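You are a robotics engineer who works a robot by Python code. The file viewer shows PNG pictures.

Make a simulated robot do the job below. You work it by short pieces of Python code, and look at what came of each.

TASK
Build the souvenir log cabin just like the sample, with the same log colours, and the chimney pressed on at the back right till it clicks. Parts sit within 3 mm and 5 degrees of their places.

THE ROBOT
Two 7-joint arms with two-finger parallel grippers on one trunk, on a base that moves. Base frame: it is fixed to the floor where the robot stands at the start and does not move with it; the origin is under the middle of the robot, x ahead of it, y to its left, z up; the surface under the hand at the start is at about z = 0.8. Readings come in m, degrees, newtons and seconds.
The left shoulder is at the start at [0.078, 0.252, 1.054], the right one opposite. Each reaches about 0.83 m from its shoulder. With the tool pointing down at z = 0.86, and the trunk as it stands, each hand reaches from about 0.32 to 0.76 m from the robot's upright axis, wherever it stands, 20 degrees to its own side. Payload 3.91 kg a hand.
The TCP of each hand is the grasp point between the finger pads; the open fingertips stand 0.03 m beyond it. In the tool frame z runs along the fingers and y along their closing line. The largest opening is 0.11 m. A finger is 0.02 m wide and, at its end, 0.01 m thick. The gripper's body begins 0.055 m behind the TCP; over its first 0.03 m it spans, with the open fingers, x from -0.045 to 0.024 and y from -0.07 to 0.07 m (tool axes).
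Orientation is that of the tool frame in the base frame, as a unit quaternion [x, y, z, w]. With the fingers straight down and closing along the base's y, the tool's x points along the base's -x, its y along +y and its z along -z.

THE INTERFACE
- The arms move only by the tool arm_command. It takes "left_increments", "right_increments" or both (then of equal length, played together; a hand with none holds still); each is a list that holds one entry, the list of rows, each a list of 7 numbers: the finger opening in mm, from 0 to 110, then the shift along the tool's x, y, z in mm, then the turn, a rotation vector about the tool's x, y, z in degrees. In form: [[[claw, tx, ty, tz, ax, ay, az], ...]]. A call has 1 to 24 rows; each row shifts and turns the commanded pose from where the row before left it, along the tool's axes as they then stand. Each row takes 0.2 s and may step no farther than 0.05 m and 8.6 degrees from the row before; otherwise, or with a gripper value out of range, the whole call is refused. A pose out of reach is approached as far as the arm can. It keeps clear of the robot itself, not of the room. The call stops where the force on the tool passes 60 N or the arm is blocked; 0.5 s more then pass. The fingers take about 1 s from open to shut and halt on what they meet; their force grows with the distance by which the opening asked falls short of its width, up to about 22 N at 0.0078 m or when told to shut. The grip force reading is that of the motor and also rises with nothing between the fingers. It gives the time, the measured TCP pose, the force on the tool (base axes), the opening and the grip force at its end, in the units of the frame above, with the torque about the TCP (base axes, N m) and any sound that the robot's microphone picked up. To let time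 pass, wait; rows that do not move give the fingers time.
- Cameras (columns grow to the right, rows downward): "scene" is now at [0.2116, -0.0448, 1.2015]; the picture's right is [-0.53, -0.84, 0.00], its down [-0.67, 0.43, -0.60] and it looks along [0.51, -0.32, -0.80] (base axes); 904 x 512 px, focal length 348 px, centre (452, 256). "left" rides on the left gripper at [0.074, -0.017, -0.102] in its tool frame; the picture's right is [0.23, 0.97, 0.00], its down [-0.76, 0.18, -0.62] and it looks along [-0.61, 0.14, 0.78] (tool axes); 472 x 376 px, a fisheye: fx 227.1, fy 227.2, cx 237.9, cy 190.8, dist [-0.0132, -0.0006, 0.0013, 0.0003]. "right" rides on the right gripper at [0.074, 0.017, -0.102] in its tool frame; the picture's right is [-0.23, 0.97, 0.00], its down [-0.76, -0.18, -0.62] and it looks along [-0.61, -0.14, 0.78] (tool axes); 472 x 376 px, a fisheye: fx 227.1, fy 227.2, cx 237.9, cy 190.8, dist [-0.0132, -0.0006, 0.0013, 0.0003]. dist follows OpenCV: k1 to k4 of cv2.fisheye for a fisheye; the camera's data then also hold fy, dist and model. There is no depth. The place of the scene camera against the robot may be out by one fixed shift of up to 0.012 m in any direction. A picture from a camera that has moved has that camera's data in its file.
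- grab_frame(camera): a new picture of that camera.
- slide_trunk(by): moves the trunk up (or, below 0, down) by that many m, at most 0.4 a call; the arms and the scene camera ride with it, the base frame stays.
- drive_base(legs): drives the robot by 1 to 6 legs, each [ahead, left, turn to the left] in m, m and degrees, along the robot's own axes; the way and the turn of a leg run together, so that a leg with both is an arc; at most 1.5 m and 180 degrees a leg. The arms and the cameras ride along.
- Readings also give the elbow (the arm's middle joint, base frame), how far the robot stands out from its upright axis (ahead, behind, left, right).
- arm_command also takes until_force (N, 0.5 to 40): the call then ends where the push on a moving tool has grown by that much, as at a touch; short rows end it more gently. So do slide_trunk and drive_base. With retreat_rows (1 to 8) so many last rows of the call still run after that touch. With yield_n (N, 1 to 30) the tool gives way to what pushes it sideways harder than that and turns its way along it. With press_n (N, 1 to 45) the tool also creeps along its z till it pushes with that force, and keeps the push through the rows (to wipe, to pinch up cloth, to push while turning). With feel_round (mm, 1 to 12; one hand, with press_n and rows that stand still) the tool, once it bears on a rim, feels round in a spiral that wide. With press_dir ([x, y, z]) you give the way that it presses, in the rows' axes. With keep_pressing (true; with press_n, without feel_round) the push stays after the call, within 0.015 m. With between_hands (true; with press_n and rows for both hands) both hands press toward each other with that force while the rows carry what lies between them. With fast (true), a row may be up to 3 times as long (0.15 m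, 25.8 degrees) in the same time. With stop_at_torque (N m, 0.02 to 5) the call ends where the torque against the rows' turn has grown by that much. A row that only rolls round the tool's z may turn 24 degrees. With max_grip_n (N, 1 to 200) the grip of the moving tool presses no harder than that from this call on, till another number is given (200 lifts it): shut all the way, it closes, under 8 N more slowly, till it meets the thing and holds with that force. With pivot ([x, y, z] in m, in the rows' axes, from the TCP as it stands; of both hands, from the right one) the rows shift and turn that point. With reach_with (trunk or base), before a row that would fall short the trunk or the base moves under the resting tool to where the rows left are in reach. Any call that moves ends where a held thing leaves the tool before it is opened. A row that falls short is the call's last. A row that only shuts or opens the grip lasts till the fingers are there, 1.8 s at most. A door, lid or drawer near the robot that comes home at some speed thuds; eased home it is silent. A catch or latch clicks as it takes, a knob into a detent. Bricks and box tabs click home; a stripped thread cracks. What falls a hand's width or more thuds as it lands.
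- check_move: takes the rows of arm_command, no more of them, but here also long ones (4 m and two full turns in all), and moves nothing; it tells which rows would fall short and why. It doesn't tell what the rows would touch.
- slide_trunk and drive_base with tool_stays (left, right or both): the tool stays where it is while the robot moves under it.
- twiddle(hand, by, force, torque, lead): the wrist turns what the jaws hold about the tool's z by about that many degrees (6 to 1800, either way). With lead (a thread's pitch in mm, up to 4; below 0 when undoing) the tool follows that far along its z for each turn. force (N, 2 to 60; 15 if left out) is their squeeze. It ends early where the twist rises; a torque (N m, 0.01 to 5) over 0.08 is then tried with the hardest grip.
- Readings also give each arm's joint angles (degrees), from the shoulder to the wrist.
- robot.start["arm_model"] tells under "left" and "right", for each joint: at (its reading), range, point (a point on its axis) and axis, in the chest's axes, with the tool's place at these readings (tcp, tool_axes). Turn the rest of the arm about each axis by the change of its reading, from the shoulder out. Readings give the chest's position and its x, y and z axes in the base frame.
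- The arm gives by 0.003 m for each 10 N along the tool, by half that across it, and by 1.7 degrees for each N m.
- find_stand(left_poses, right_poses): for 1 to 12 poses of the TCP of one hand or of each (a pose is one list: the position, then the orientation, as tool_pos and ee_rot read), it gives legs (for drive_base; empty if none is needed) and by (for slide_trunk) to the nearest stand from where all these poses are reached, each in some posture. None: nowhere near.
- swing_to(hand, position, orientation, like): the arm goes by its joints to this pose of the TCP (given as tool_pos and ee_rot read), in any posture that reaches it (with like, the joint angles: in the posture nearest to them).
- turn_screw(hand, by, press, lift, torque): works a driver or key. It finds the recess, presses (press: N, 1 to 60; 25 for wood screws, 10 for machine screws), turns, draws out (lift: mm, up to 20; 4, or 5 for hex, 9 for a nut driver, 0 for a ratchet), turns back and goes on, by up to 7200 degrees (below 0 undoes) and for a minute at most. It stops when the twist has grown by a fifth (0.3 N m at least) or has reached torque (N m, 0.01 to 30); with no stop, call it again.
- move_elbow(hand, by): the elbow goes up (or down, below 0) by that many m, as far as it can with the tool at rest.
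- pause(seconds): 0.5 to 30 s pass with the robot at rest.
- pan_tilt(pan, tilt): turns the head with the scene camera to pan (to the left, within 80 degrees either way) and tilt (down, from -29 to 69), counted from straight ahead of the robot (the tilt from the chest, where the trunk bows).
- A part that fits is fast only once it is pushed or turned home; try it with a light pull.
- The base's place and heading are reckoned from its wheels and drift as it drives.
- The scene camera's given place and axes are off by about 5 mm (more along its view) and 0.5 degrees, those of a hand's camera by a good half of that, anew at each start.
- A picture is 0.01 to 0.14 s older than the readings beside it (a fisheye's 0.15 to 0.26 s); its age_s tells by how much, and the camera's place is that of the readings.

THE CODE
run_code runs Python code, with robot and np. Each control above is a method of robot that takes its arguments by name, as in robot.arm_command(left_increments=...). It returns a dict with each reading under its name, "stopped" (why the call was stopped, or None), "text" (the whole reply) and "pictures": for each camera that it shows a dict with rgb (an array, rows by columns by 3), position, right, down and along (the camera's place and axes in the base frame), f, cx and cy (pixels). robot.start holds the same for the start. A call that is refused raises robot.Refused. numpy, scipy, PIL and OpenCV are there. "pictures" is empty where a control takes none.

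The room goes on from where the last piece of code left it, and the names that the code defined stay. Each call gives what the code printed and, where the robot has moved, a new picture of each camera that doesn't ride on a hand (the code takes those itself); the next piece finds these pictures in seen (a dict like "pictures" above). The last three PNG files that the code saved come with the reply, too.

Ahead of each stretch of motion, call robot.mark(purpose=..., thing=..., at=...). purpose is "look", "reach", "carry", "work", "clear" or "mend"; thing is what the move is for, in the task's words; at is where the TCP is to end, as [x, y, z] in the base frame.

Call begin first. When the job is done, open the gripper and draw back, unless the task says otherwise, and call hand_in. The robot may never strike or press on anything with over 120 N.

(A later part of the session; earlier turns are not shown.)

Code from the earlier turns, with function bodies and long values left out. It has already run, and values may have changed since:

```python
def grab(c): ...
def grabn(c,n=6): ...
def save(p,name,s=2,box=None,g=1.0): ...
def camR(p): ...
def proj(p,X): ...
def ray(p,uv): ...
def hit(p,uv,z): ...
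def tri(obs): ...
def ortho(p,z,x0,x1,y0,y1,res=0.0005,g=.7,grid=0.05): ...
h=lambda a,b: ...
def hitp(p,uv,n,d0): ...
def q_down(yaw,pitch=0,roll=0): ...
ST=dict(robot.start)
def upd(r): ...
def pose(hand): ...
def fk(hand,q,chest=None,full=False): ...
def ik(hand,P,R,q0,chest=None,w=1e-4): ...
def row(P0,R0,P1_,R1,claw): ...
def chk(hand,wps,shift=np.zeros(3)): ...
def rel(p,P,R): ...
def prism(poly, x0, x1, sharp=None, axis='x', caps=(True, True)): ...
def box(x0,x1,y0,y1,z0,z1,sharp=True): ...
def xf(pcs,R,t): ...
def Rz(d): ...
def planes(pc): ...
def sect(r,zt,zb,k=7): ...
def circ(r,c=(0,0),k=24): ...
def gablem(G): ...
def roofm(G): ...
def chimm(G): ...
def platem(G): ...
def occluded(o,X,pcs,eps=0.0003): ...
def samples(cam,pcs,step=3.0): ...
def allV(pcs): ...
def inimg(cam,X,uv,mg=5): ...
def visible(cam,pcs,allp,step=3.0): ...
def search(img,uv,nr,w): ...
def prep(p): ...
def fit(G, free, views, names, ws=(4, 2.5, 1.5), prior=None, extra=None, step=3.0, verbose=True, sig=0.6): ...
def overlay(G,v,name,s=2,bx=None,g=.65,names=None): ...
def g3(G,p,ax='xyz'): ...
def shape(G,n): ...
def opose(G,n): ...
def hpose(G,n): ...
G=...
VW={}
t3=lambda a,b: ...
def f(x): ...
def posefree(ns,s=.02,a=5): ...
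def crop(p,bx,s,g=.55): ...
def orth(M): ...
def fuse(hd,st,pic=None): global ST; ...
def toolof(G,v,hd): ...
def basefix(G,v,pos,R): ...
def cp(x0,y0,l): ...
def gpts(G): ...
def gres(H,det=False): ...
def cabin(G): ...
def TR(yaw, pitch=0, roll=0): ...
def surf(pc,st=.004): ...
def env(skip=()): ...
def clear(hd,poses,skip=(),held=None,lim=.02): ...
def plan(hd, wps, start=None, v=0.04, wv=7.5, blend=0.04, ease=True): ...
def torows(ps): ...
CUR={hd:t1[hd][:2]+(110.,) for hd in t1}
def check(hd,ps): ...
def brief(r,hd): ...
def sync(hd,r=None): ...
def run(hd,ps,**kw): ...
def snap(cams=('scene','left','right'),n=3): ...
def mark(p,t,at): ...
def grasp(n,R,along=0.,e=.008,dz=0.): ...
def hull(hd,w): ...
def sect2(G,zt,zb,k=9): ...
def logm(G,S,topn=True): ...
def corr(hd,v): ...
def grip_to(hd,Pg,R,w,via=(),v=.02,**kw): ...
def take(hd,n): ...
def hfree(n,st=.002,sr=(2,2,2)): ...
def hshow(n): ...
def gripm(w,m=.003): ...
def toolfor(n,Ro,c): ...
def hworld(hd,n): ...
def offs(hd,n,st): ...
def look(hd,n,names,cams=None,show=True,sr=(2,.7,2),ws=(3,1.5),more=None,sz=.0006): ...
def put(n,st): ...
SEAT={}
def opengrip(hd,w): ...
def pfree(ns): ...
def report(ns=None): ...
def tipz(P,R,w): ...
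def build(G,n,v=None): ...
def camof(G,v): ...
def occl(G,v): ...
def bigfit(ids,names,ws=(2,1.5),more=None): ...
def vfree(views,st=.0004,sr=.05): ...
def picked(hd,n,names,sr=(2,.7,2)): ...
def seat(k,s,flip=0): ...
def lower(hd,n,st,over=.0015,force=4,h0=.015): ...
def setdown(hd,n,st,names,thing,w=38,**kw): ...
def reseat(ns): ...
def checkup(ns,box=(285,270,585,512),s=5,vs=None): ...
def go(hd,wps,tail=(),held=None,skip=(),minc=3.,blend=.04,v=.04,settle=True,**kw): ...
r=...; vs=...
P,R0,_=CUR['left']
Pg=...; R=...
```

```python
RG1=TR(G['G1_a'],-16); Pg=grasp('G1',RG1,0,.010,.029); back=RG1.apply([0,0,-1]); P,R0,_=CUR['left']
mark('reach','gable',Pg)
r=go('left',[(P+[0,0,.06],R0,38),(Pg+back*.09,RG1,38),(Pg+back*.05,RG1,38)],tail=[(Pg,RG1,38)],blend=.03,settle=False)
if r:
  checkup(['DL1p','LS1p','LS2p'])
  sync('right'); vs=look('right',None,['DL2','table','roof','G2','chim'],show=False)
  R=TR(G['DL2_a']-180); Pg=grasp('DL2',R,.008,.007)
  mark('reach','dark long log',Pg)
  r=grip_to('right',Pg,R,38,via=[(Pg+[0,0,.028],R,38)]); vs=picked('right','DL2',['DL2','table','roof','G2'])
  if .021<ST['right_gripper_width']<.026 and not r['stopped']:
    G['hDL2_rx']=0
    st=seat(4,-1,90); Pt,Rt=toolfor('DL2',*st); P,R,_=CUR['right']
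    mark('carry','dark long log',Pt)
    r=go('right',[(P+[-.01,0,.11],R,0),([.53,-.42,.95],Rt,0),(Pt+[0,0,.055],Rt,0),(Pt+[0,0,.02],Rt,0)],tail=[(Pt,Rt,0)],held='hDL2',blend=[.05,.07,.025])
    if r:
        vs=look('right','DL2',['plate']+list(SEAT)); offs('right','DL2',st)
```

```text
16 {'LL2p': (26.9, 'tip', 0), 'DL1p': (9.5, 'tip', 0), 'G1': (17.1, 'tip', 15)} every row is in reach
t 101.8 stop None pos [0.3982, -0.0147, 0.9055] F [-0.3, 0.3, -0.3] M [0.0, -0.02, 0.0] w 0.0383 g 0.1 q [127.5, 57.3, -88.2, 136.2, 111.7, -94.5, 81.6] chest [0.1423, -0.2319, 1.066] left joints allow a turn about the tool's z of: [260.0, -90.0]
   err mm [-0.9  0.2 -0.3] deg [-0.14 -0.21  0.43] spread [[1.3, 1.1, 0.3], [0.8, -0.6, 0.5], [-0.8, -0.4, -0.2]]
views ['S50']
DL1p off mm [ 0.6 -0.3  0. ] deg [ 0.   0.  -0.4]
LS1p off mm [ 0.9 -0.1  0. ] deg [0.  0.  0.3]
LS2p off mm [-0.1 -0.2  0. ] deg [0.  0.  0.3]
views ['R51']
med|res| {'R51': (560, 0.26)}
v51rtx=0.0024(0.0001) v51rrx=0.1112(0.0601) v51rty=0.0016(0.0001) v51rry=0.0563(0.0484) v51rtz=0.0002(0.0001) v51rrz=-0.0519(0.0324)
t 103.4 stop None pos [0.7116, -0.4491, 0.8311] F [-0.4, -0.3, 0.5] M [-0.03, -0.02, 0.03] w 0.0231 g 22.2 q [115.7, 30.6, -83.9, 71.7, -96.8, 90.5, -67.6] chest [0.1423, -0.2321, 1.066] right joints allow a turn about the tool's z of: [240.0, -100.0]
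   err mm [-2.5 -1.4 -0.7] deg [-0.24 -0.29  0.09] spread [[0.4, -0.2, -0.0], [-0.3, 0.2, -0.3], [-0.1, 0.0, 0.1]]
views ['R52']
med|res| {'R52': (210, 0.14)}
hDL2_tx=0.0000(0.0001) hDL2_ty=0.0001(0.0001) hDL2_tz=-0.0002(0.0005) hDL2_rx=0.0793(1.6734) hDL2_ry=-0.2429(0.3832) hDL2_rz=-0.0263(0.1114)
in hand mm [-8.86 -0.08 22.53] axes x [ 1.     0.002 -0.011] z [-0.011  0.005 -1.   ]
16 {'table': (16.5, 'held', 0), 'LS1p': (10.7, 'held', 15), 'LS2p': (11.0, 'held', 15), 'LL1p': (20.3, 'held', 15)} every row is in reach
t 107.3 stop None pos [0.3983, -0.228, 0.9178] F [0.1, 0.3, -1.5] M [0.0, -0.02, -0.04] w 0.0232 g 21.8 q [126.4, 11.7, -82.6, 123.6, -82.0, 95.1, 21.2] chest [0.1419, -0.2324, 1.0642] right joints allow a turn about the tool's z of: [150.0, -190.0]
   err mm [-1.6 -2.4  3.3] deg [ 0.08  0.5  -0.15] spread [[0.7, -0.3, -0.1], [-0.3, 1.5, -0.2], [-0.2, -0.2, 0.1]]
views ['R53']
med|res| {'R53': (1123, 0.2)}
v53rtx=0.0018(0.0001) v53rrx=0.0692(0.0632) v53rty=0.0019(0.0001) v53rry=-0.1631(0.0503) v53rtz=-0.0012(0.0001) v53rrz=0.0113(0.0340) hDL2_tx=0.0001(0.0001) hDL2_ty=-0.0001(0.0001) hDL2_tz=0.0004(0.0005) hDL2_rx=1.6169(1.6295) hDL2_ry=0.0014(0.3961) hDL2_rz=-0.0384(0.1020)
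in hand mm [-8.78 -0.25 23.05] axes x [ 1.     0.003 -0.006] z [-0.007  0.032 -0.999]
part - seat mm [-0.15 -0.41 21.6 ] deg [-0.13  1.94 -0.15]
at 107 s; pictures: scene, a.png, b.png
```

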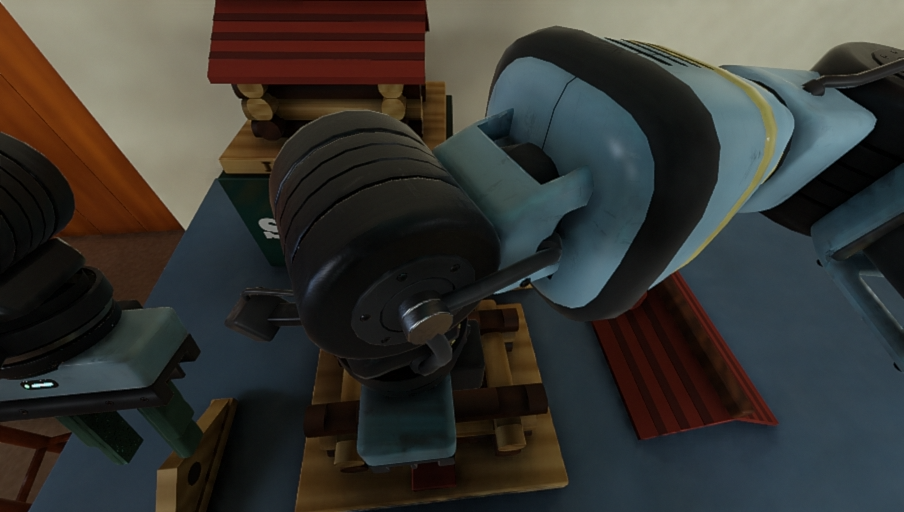

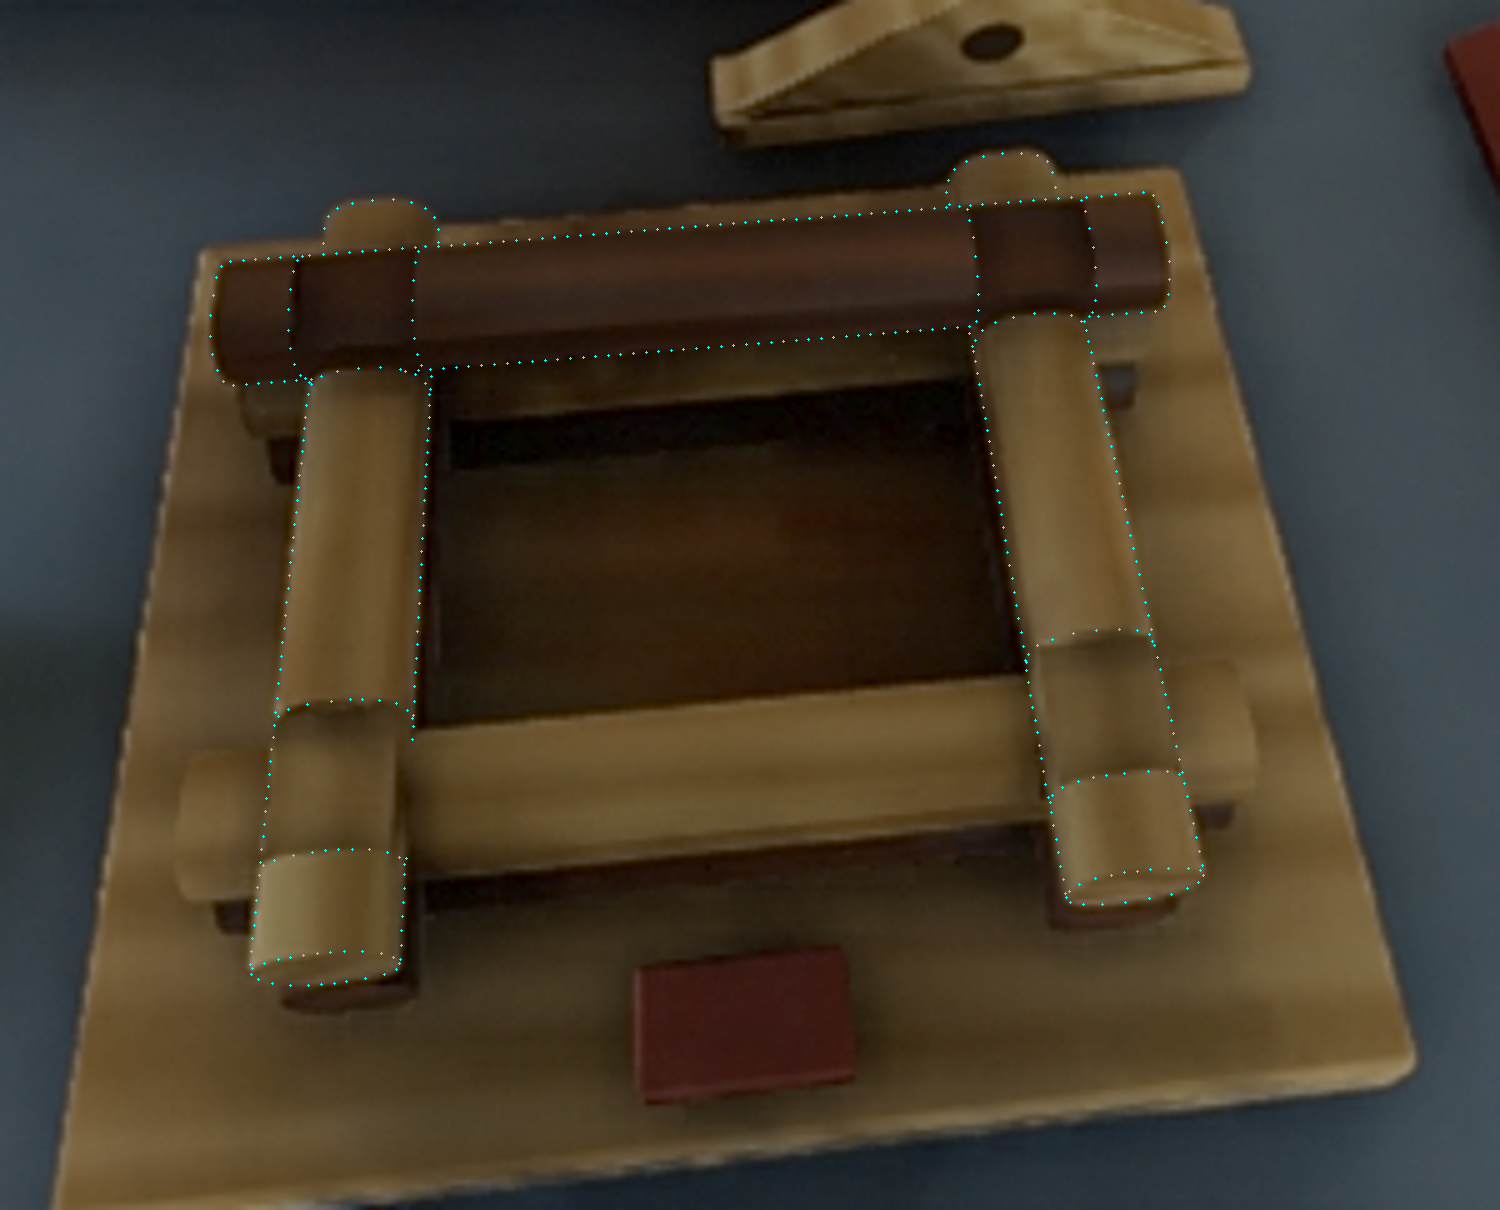

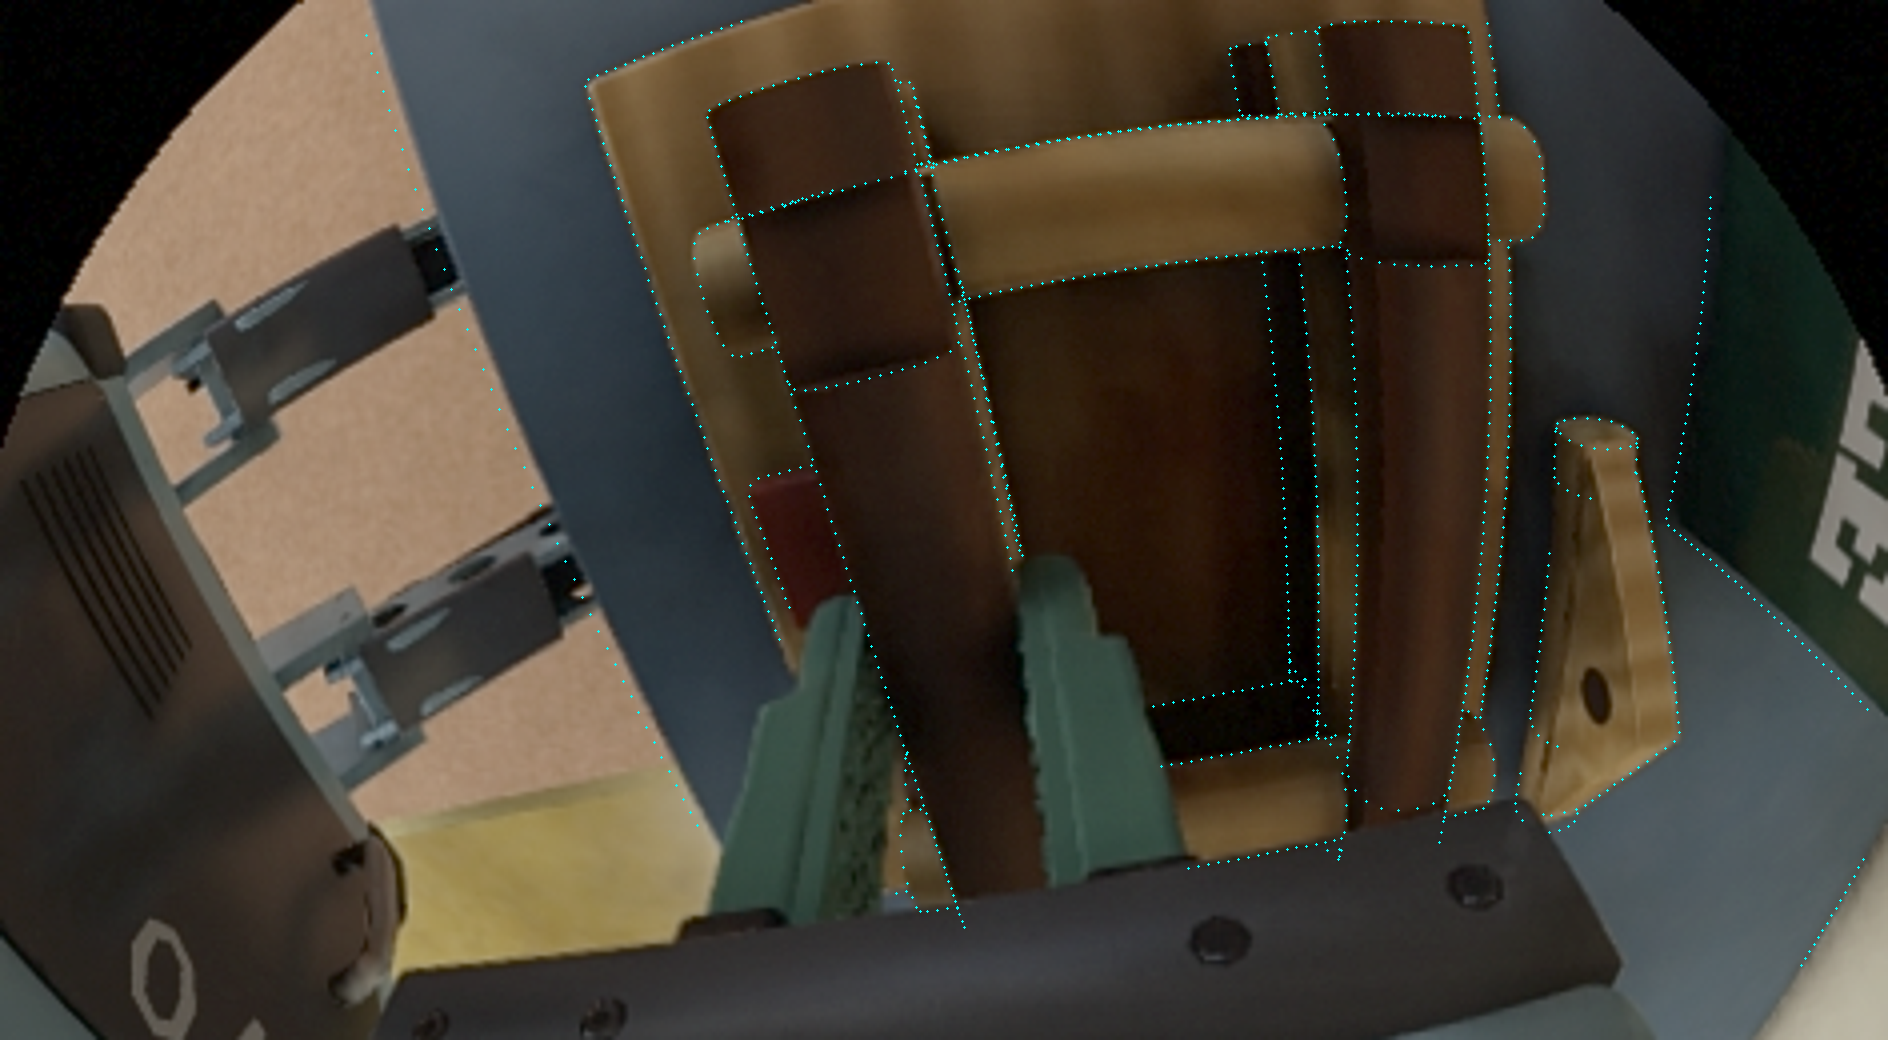

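```python
G['hDL2_rx']=0;G['hDL2_ry']=0
ok=setdown('right','DL2',seat(4,-1,90),['plate']+list(SEAT),'dark long log')
P,R0,_=CUR['right']
for pitch in(0,-8,-15,-25):
    R=TR(G['G2_a']-180,pitch); Pg=grasp('G2',R,0,.010,.029); back=R.apply([0,0,-1])
    ps=plan('right',[(P+[0,0,.055],R0,38),(Pg+[-.01,-.02,.10],R,38),(Pg+[0,-.005,.05],R,38)],blend=.03)
    print(pitch,Pg,clear('right',ps+[(Pg,R,38)],lim=.04),check('right',ps+[(Pg,R,38)]))
```

```text
part - seat mm [-0.15 -0.41 21.6 ] deg [-0.09  0.33 -0.14]
t 109.1 stop None pos [0.3988, -0.2289, 0.8962] F [-0.8, 0.1, 1.1] M [0.1, -0.01, 0.02] w 0.0232 g 21.8 q [124.5, 11.7, -85.2, 124.4, -85.7, 93.7, 21.6] chest [0.1419, -0.2324, 1.0642] right joints allow a turn about the tool's z of: [150.0, -190.0]
   err mm [-1.3 -1.2  2. ] deg [-0.06  0.03 -0.23] spread [[0.3, -0.8, 0.2], [-0.3, -0.5, 0.6], [-0.1, 0.5, -0.2]]
views ['R54']
med|res| {'R54': (1046, 0.22)}
v54rtx=0.0017(0.0001) v54rrx=0.0570(0.0640) v54rty=0.0008(0.0001) v54rry=-0.0854(0.0681) v54rtz=-0.0009(0.0001) v54rrz=0.1092(0.0334) hDL2_tx=0.0000(0.0001) hDL2_ty=0.0005(0.0001) hDL2_tz=-0.0009(0.0005) hDL2_rx=-1.3311(1.6572) hDL2_ry=-0.1725(0.4168) hDL2_rz=0.0023(0.1241)
in hand mm [-8.85  0.35 21.82] axes x [ 1.     0.002 -0.009] z [-0.009 -0.02  -1.   ]
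part - seat mm [ 1.   -0.47  0.75] deg [ 0.2  -1.38 -0.08]
t 109.7 stop None pos [0.3988, -0.2293, 0.8942] F [0.7, -0.9, 0.6] M [-0.02, 0.0, 0.0] w 0.0378 g 0.1 q [124.3, 11.8, -85.3, 124.5, -85.9, 93.6, 21.6] chest [0.1419, -0.2324, 1.0642] right joints allow a turn about the tool's z of: [150.0, -190.0]
0 [ 0.5875 -0.3104  0.8581] {'plate': (13.9, 'tip', 11), 'LL1p': (11.3, 'tip', 0), 'DL2p': (5.4, 'tip', 0), 'DL1p': (38.0, 'rail', 11), 'ped': (4.8, 'blue', 11), 'samp': (26.6, 'wrist', 11), 'LS2p': (32.7, 'fing', 11), 'G2': (10.8, 'tip', 11), 'table': (30.9, 'tip', 11), 'DS2p': (32.4, 'fing', 11)} every row is in reach
-8 [ 0.5877 -0.3133  0.8579] {'plate': (12.9, 'tip', 11), 'LL1p': (11.3, 'tip', 0), 'DL2p': (5.4, 'tip', 0), 'DL1p': (38.2, 'tip', 4), 'ped': (13.0, 'cam', 11), 'samp': (33.7, 'cam', 9), 'G2': (10.8, 'tip', 11), 'LS2p': (32.8, 'fing', 11), 'table': (29.7, 'tip', 11), 'DS2p': (32.5, 'fing', 11)} every row is in reach
-15 [ 0.5879 -0.3157  0.8574] {'plate': (12.8, 'tip', 11), 'LL1p': (11.3, 'tip', 0), 'DL2p': (5.4, 'tip', 0), 'DL1p': (37.7, 'tip', 4), 'ped': (11.8, 'cam', 11), 'samp': (30.9, 'cam', 9), 'G2': (10.8, 'tip', 11), 'LS2p': (32.9, 'fing', 11), 'table': (28.8, 'tip', 11), 'DS2p': (32.6, 'fing', 11)} every row is in reach
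-25 [ 0.5881 -0.3191  0.8562] {'plate': (12.6, 'tip', 11), 'LL1p': (11.3, 'tip', 0), 'DL2p': (5.4, 'tip', 0), 'DL1p': (36.8, 'tip', 4), 'ped': (15.2, 'cam', 11), 'G2': (10.8, 'tip', 11), 'LS2p': (33.0, 'fing', 11), 'table': (27.8, 'tip', 11), 'DS2p': (32.7, 'fing', 11)} every row is in reach
at 110 s; pictures: scene
```

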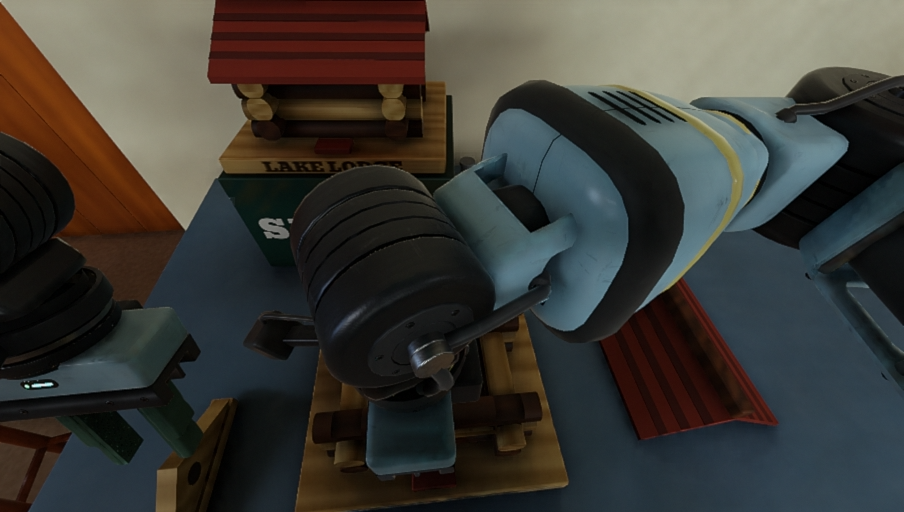

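```python
R=TR(G['G2_a']-180,-10); Pg=grasp('G2',R,0,.010,.029); P,R0,_=CUR['right']
mark('reach','gable',Pg)
r=go('right',[(P+[0,0,.06],R0,38),(Pg+[-.01,-.02,.10],R,38),(Pg+[0,-.005,.045],R,38)],tail=[(Pg,R,38)],blend=.03)
if r:
    checkup(['DL1p','DL2p']); vs=look('right',None,['G2','plate']+list(SEAT),more=posefree(['G2'],.001,.5))
```

```text
10 {'LL1p': (24.9, 'tip', 0), 'DL2p': (7.5, 'tip', 0), 'ped': (24.9, 'rail', 9), 'G2': (12.5, 'tip', 9)} every row is in reach
t 112.4 stop None pos [0.5874, -0.319, 0.9022] F [0.6, -0.2, 0.2] M [0.02, -0.01, -0.02] w 0.0378 g 0.1 q [117.8, 30.4, -77.8, 101.4, -88.5, 91.2, -23.4] chest [0.141, -0.2318, 1.0657] right joints allow a turn about the tool's z of: [190.0, -140.0]
   err mm [ 0.3  0.2 -0.5] deg [-0.11 -0.22  0.28] spread [[-0.4, 0.1, 0.1], [-0.7, -0.2, -0.1], [0.3, -0.0, -0.0]]
views ['S55']
DL1p off mm [ 0.8 -0.3  0. ] deg [ 0.   0.  -0.4]
DL2p off mm [ 0.6 -0.4  0. ] deg [ 0.   0.  -0.1]
views ['R56']
med|res| {'R56': (899, 0.23)}
v56rtx=0.0025(0.0001) v56rrx=0.0272(0.0652) v56rty=0.0015(0.0002) v56rry=-0.1602(0.0586) v56rtz=0.0004(0.0002) v56rrz=0.0683(0.0500) G2_x=0.5882(0.0001) G2_y=-0.3109(0.0002) G2_a=93.8629(0.1020)
at 112 s; pictures: scene, a.png, b.png
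```

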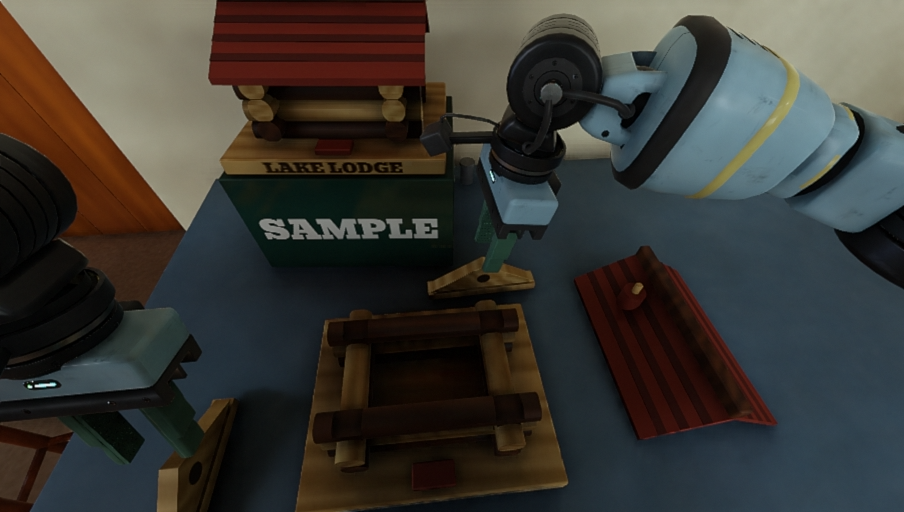

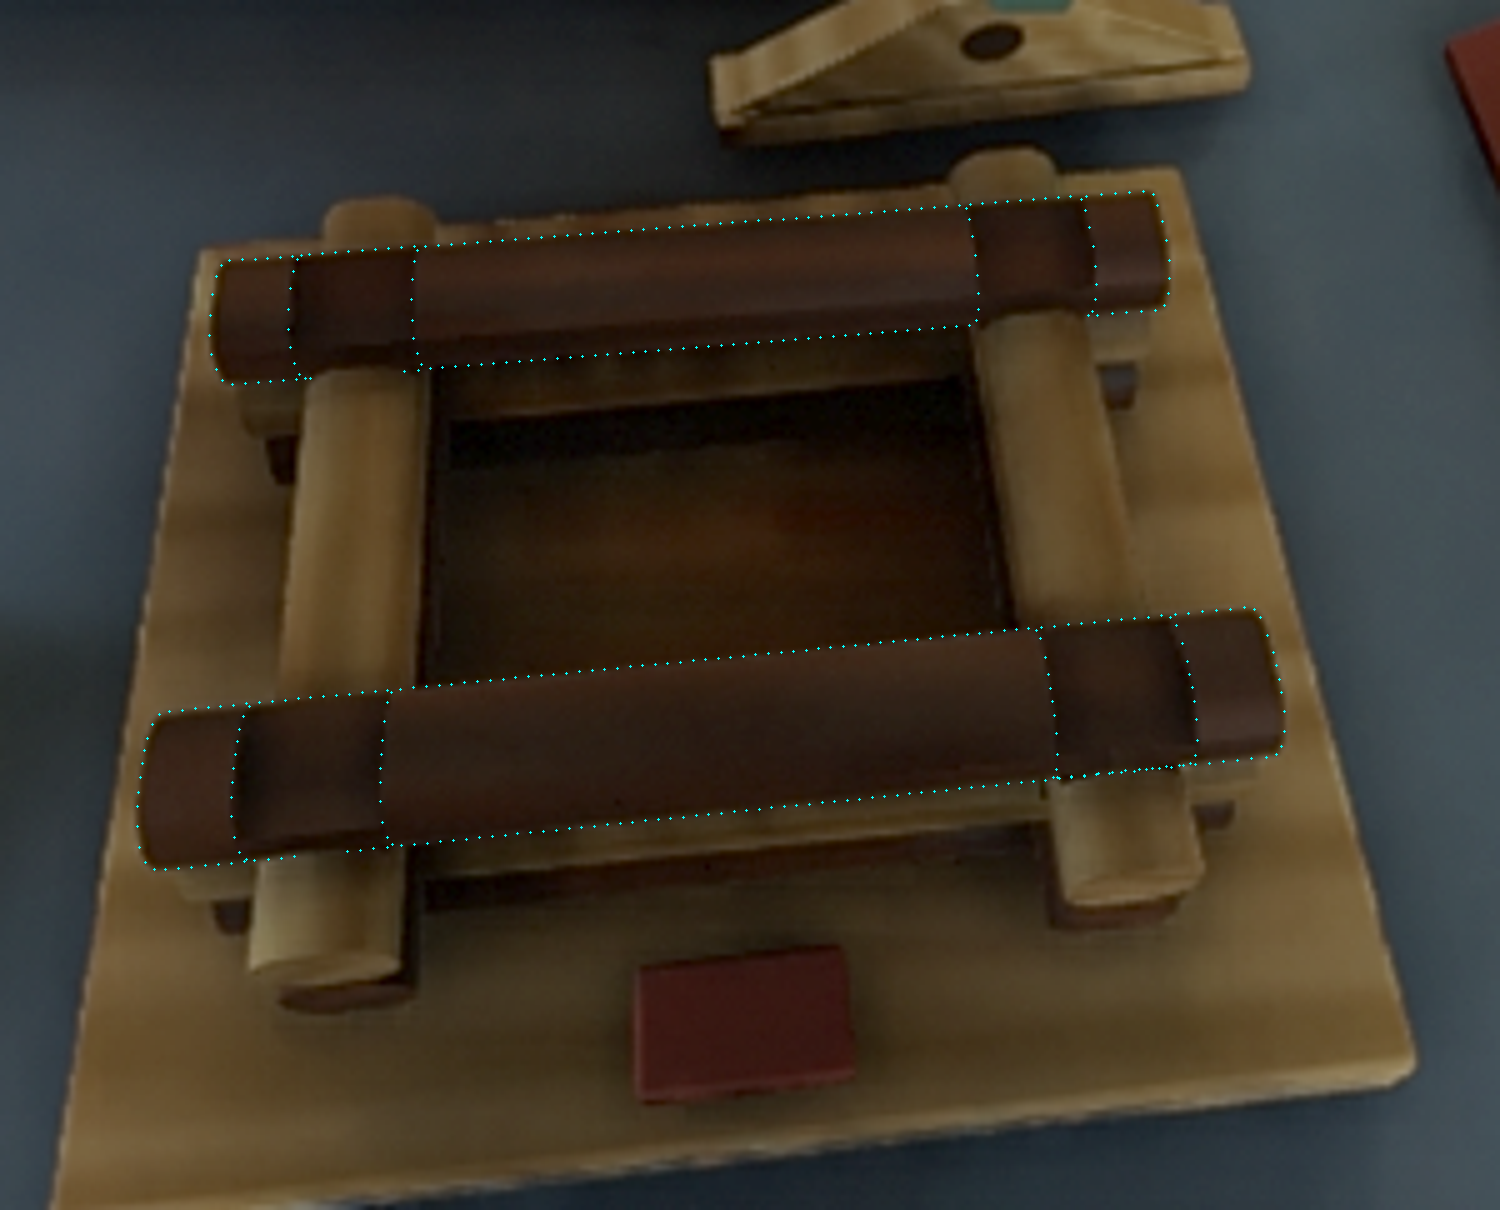

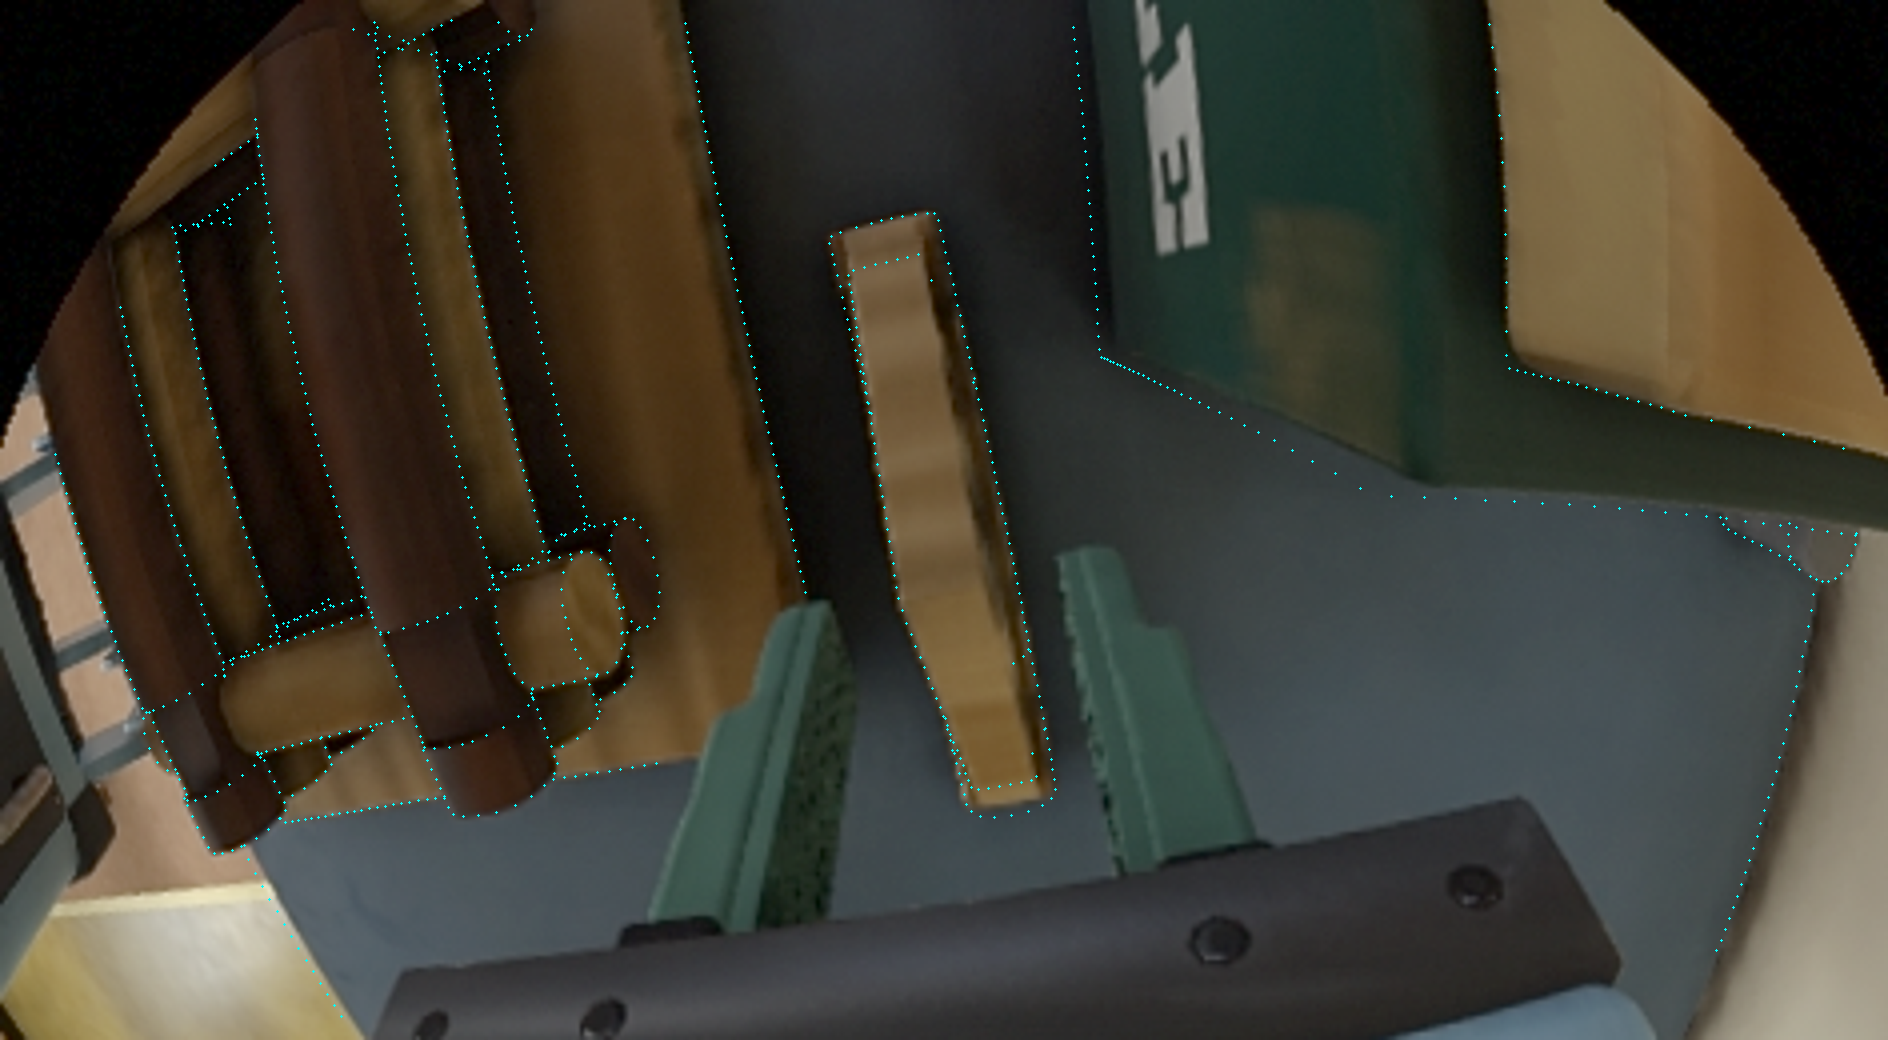

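```python
def gablem(G):
    S=G['SS'];hh=G['H']/2;hn=G['HN']/2;w=G['NW']/2;e=S/2+G['OV'];ge=G['GE']
    f=sect2(G,hh,hh);nn=sect2(G,hh,hn);fe=sect2(G,ge,hh)
    return [prism(fe,-e,-S/2-w,caps=(False,None)),prism(nn,-S/2-w,-S/2+w,caps=(None,None)),prism(f,-S/2+w,S/2-w,caps=(None,None)),prism(nn,S/2-w,S/2+w,caps=(None,None)),prism(fe,S/2+w,e,caps=(None,False)),
            prism([(-e,0),(e,0),(e,ge),(0,G['GH']),(-e,ge)],-G['GT']/2,G['GT']/2,None,'y',(False,False))]
G['GE']=.007
vv=[VW[i] for i in('L17','L35','R56','R19','L46','L14','S2','S0')]
fit(G,{'GE':.003,'GH':.002,'GT':.001,**posefree(['G1','G2'],.001,.5)},vv,['G1','G2'],ws=(3,1.5),step=2)
R=TR(G['G2_a']-180,-10); Pg=grasp('G2',R,0,.010,.029)
r=grip_to('right',Pg,R,34); vs=picked('right','G2',['G2','plate']+list(SEAT),sr=(1,.7,1))
overlay(G,vs[0],'a.png',3,(0,0,472,260),names=['hG2'])
if .013<ST['right_gripper_width']<.025 and not r['stopped']:
    st=seat(5,-1,180); Pt,Rt=toolfor('G2',*st); P,R,_=CUR['right']
    mark('carry','gable',Pt)
    r=go('right',[(P+[-.005,-.025,.13],R,0),(Pt+[0,0,.055],Rt,0),(Pt+[0,0,.02],Rt,0)],tail=[(Pt,Rt,0)],held='hG2',blend=[.035,.02])
    if r:
        vs=look('right','G2',['plate']+list(SEAT),sr=(1,.7,1)); offs('right','G2',st)
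```

```text
med|res| {'L17': (195, 0.13), 'L35': (175, 0.16), 'R56': (218, 0.38), 'R19': (169, 0.24), 'L46': (81, 0.13), 'L14': (172, 0.21), 'S2': (266, 0.17), 'S0': (296, 0.18)}
GE=0.0060(0.0001) GH=0.0512(0.0001) GT=0.0162(0.0001) G1_x=0.3791(0.0001) G1_y=-0.0147(0.0000) G1_a=1.3126(0.0411) G2_x=0.5878(0.0000) G2_y=-0.3109(0.0001) G2_a=93.6587(0.0474)
t 114.3 stop None pos [0.5845, -0.3144, 0.8569] F [0.2, 0.0, -0.5] M [-0.04, 0.0, -0.03] w 0.0155 g 22.0 q [113.4, 30.6, -79.9, 101.8, -92.4, 87.4, -23.3] chest [0.1409, -0.2318, 1.0657] right joints allow a turn about the tool's z of: [190.0, -140.0]
   err mm [-2.8 -0.4 -0.5] deg [0.37 0.3  0.09] spread [[0.0, -0.8, 0.4], [-0.8, 0.5, -0.3], [0.2, 0.2, -0.1]]
views ['R57']
med|res| {'R57': (173, 0.14)}
hG2_tx=0.0001(0.0001) hG2_ty=-0.0003(0.0001) hG2_tz=0.0001(0.0005) hG2_rx=0.2322(0.1943) hG2_ry=0.1264(0.5526) hG2_rz=0.1543(0.1378)
in hand mm [-4.71 -0.12 48.43] axes x [ 0.983 -0.001  0.181] z [ 0.181  0.    -0.983]
17 {'table': (17.3, 'held', 0), 'ped': (21.0, 'cam', 0), 'plate': (24.4, 'held', 0), 'DL1p': (11.0, 'held', 16), 'DL2p': (10.8, 'held', 16), 'LS2p': (20.3, 'held', 16)} every row is in reach
t 118.4 stop None pos [0.4474, -0.305, 0.9534] F [-0.2, 0.1, 0.0] M [-0.01, 0.01, 0.05] w 0.0154 g 22.7 q [127.7, 26.8, -79.6, 118.3, -69.5, 98.7, -86.9] chest [0.141, -0.2318, 1.0656] right joints allow a turn about the tool's z of: [280.0, -90.0]
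   err mm [-2.8  0.5  0.5] deg [-0.21 -0.02 -0.03] spread [[-0.7, -0.2, 0.2], [-1.1, -0.7, 0.2], [0.6, 0.3, -0.1]]
views ['R58']
med|res| {'R58': (1110, 0.24)}
v58rtx=0.0003(0.0001) v58rrx=0.0490(0.0611) v58rty=-0.0004(0.0002) v58rry=-0.2561(0.0580) v58rtz=-0.0008(0.0001) v58rrz=-0.1189(0.0359) hG2_tx=-0.0001(0.0002) hG2_ty=-0.0002(0.0002) hG2_tz=-0.0002(0.0005) hG2_rx=0.2533(0.2361) hG2_ry=0.1007(0.6074) hG2_rz=0.0271(0.1485)
in hand mm [-4.9  -0.01 48.1 ] axes x [0.984 0.002 0.18 ] z [ 0.18   0.    -0.984]
part - seat mm [-2.02  0.11 19.95] deg [-0.19 -0.25 -0.27]
at 118 s; pictures: scene, a.png, b.png
```

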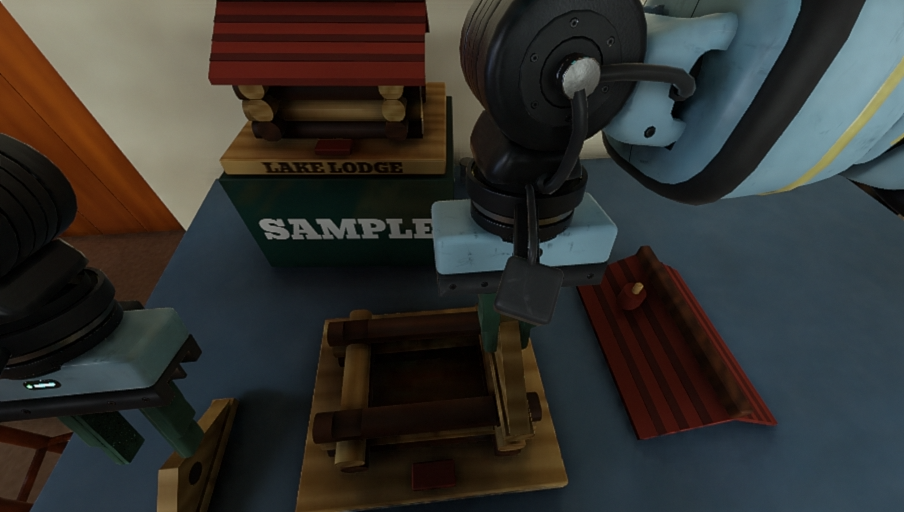

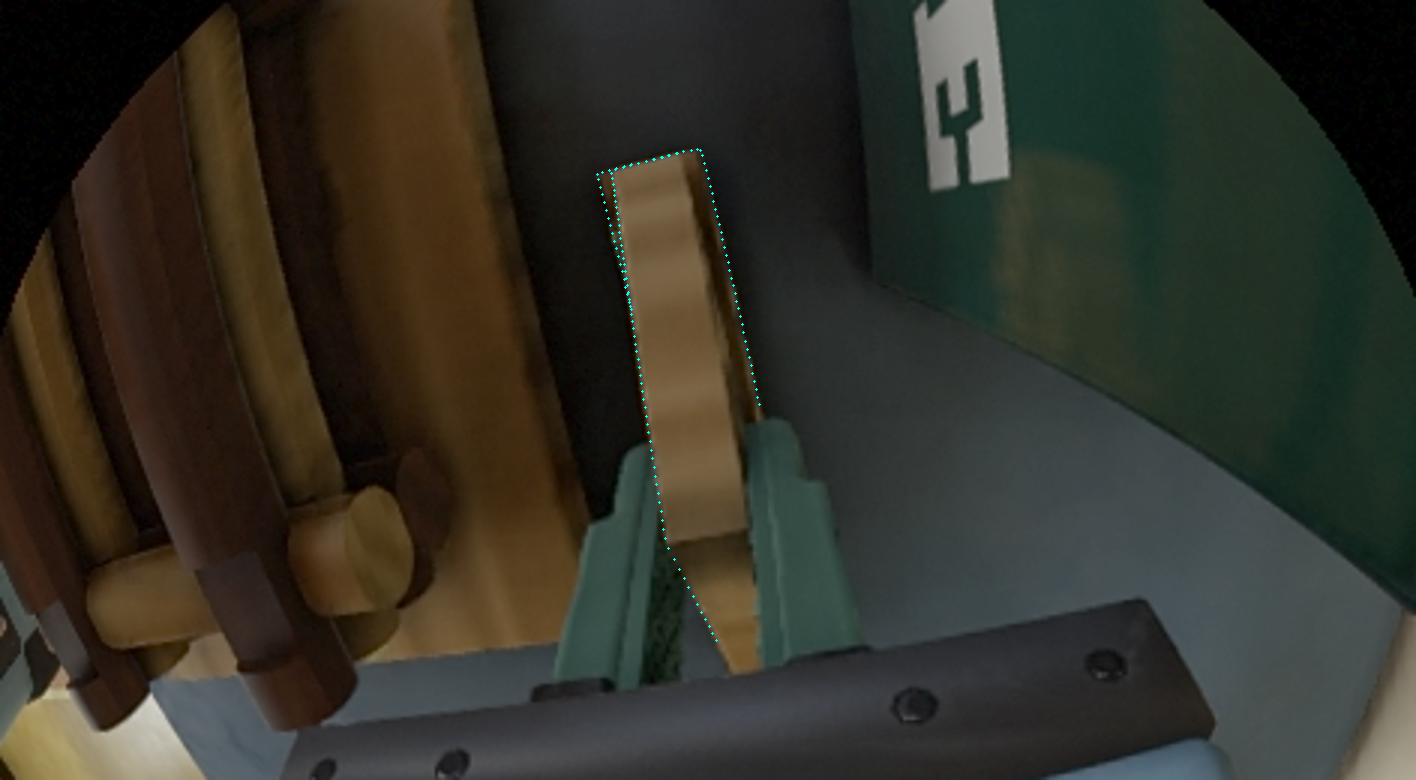

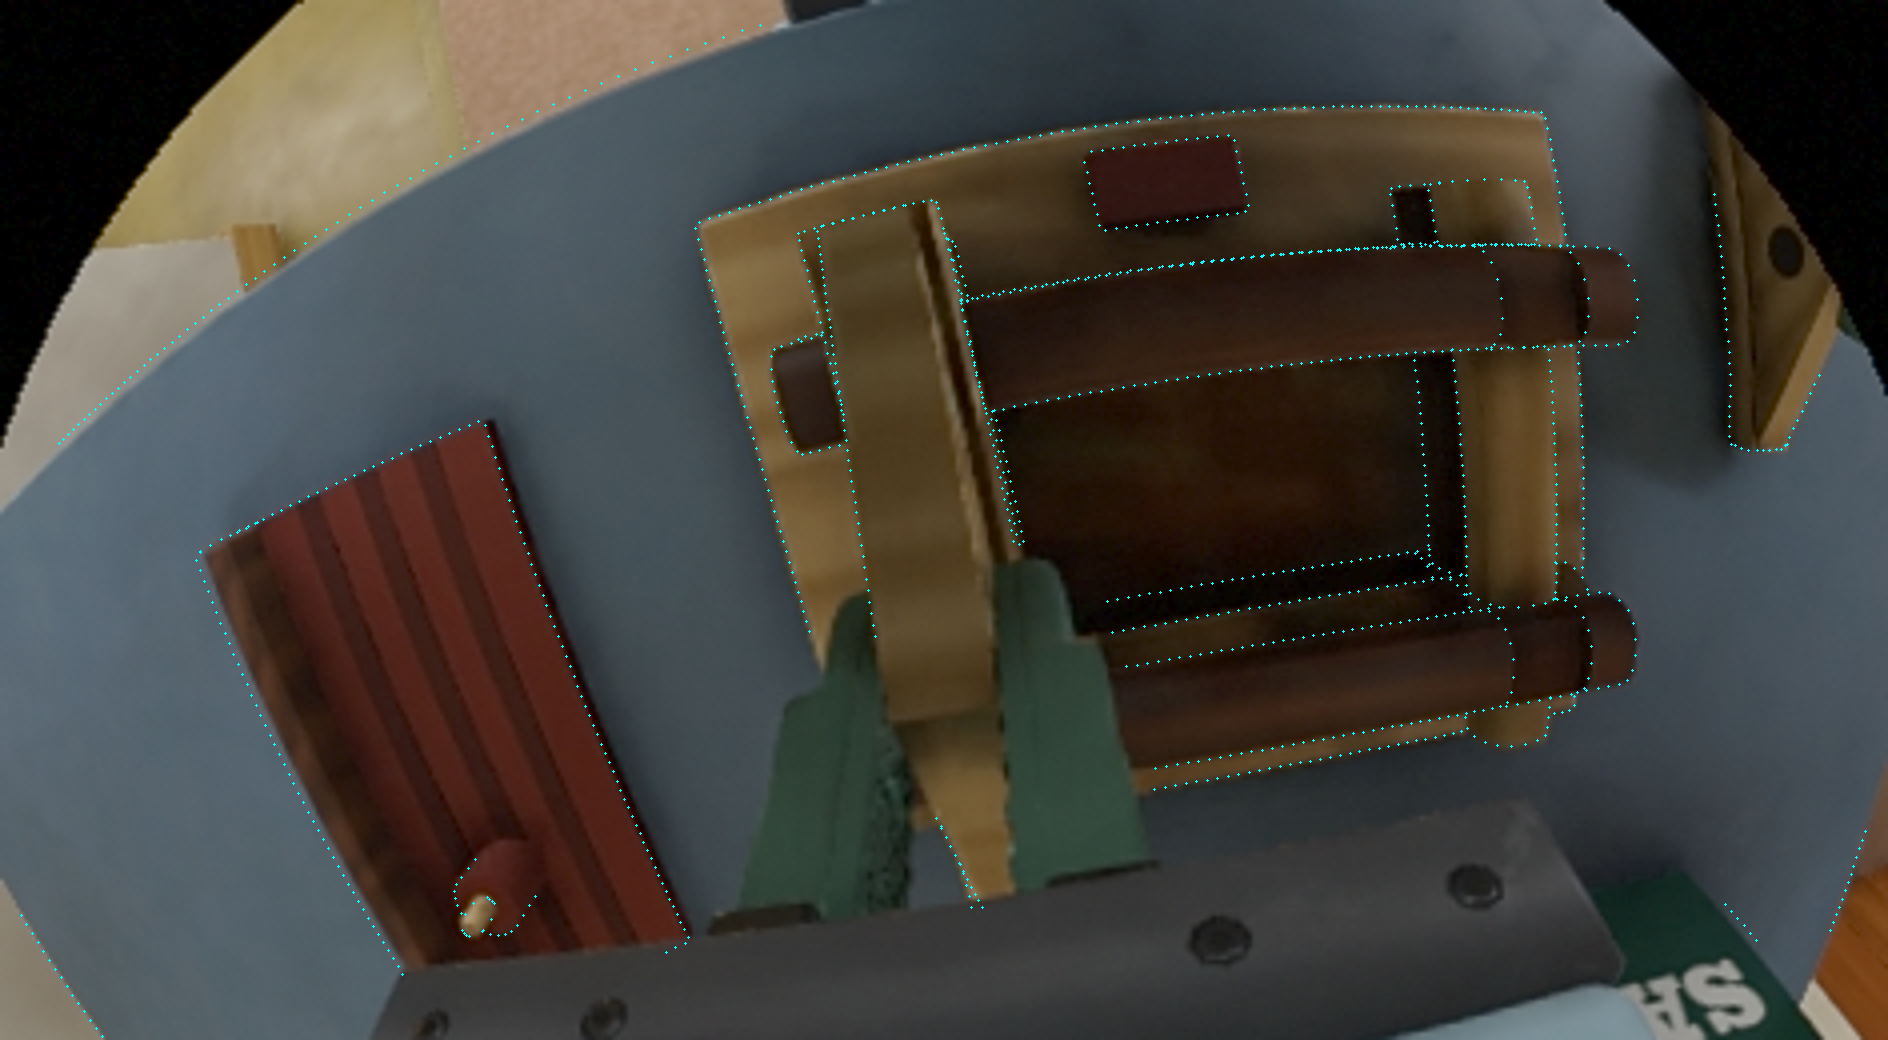

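```python
def nudge(st,d): return st[0],st[1]+np.array(d)
ok=setdown('right','G2',nudge(seat(5,-1,180),[.0002,-.0002,0]),['plate']+list(SEAT),'gable',w=36)
if ok:
    SEAT['G2p']=seat(5,-1,180)
    R=TR(G['roof_a']); Pg=grasp('roof',R,.002,0,.056); P,R0,_=CUR['right']
    mark('reach','roof',Pg)
    r=go('right',[(P+[0,0,.065],R0,36),(Pg+[0,0,.10],R,36),(Pg+[0,0,.045],R,36)],tail=[(Pg,R,36)],blend=[.025,.03])
    if r:
        checkup(['G2p','DL1p','DL2p']); vs=look('right',None,['roof','plate','table']+list(SEAT))
```

```text
part - seat mm [-2.22  0.31 19.95] deg [-0.19 -0.25 -0.27]
t 120.8 stop stopped in row 8 (right hand): the force on the tool changed by as much as was asked; the commanded pose now lies on the row's line, as far along as the tool got pos [0.4504, -0.3055, 0.9336] F [-0.1, -0.6, 0.2] M [0.07, -0.03, -0.01] w 0.0154 g 21.8 q [125.6, 27.2, -80.9, 118.8, -72.3, 97.7, -87.5] chest [0.1409, -0.2318, 1.0655] right joints allow a turn about the tool's z of: [280.0, -80.0] stopped in row 8 (right hand): the force on the tool changed by as much as was asked; the commanded pose now lies on the row's line, as far along as the tool got
   err mm [-0.4 -0.3  3.2] deg [-0.19 -0.09 -0.27] spread [[-0.5, -0.0, -0.0], [-0.5, -0.0, -0.5], [0.3, 0.0, 0.1]]
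views ['R59']
med|res| {'R59': (1136, 0.22)}
v59rtx=0.0006(0.0001) v59rrx=-0.0459(0.0558) v59rty=-0.0001(0.0001) v59rry=-0.1681(0.0515) v59rtz=-0.0009(0.0001) v59rrz=-0.0241(0.0320) hG2_tx=-0.0004(0.0002) hG2_ty=-0.0004(0.0001) hG2_tz=-0.0001(0.0005) hG2_rx=0.4095(0.2397) hG2_ry=0.0620(0.6189) hG2_rz=-0.0627(0.1471)
in hand mm [-5.23 -0.21 48.26] axes x [0.984 0.003 0.18 ] z [ 0.18   0.003 -0.984]
part - seat mm [ 0.75 -0.76  0.57] deg [-0.39 -0.22 -0.39]
t 121.3 stop None pos [0.4503, -0.3055, 0.9335] F [-0.5, -1.1, 0.1] M [0.04, 0.0, 0.01] w 0.0365 g 0.0 q [125.6, 27.2, -80.9, 118.8, -72.3, 97.7, -87.5] chest [0.141, -0.2318, 1.0655] right joints allow a turn about the tool's z of: [280.0, -80.0]
11 {'G2p': (9.5, 'tip', 0), 'roof': (25.0, 'tip', 10)} every row is in reach
t 124.2 stop None pos [0.4927, -0.5267, 0.9256] F [-0.1, 0.4, 0.8] M [0.03, 0.03, -0.01] w 0.0365 g 0.2 q [124.0, 66.4, -80.0, 126.3, -82.4, 98.8, -120.7] chest [0.1413, -0.2324, 1.067] right joints allow a turn about the tool's z of: [290.0, -50.0]
   err mm [ 1.1  0.  -2.1] deg [ 0.14  0.37 -0.03] spread [[-0.4, -0.3, -0.1], [-0.4, 0.3, -0.4], [0.3, 0.0, 0.1]]
views ['S60']
G2p off mm [ 0.9 -1.   0. ] deg [ 0.   0.  -0.2]
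DL1p off mm [ 0.7 -0.7  0. ] deg [ 0.   0.  -0.4]
DL2p off mm [ 0.6 -0.5  0. ] deg [ 0.   0.  -0.1]
views ['R61']
med|res| {'R61': (617, 0.24)}
v61rtx=-0.0003(0.0002) v61rrx=0.0773(0.0367) v61rty=-0.0008(0.0001) v61rry=-0.0902(0.0770) v61rtz=-0.0004(0.0001) v61rrz=-0.1454(0.0302)
at 124 s; pictures: scene, a.png, b.png
```

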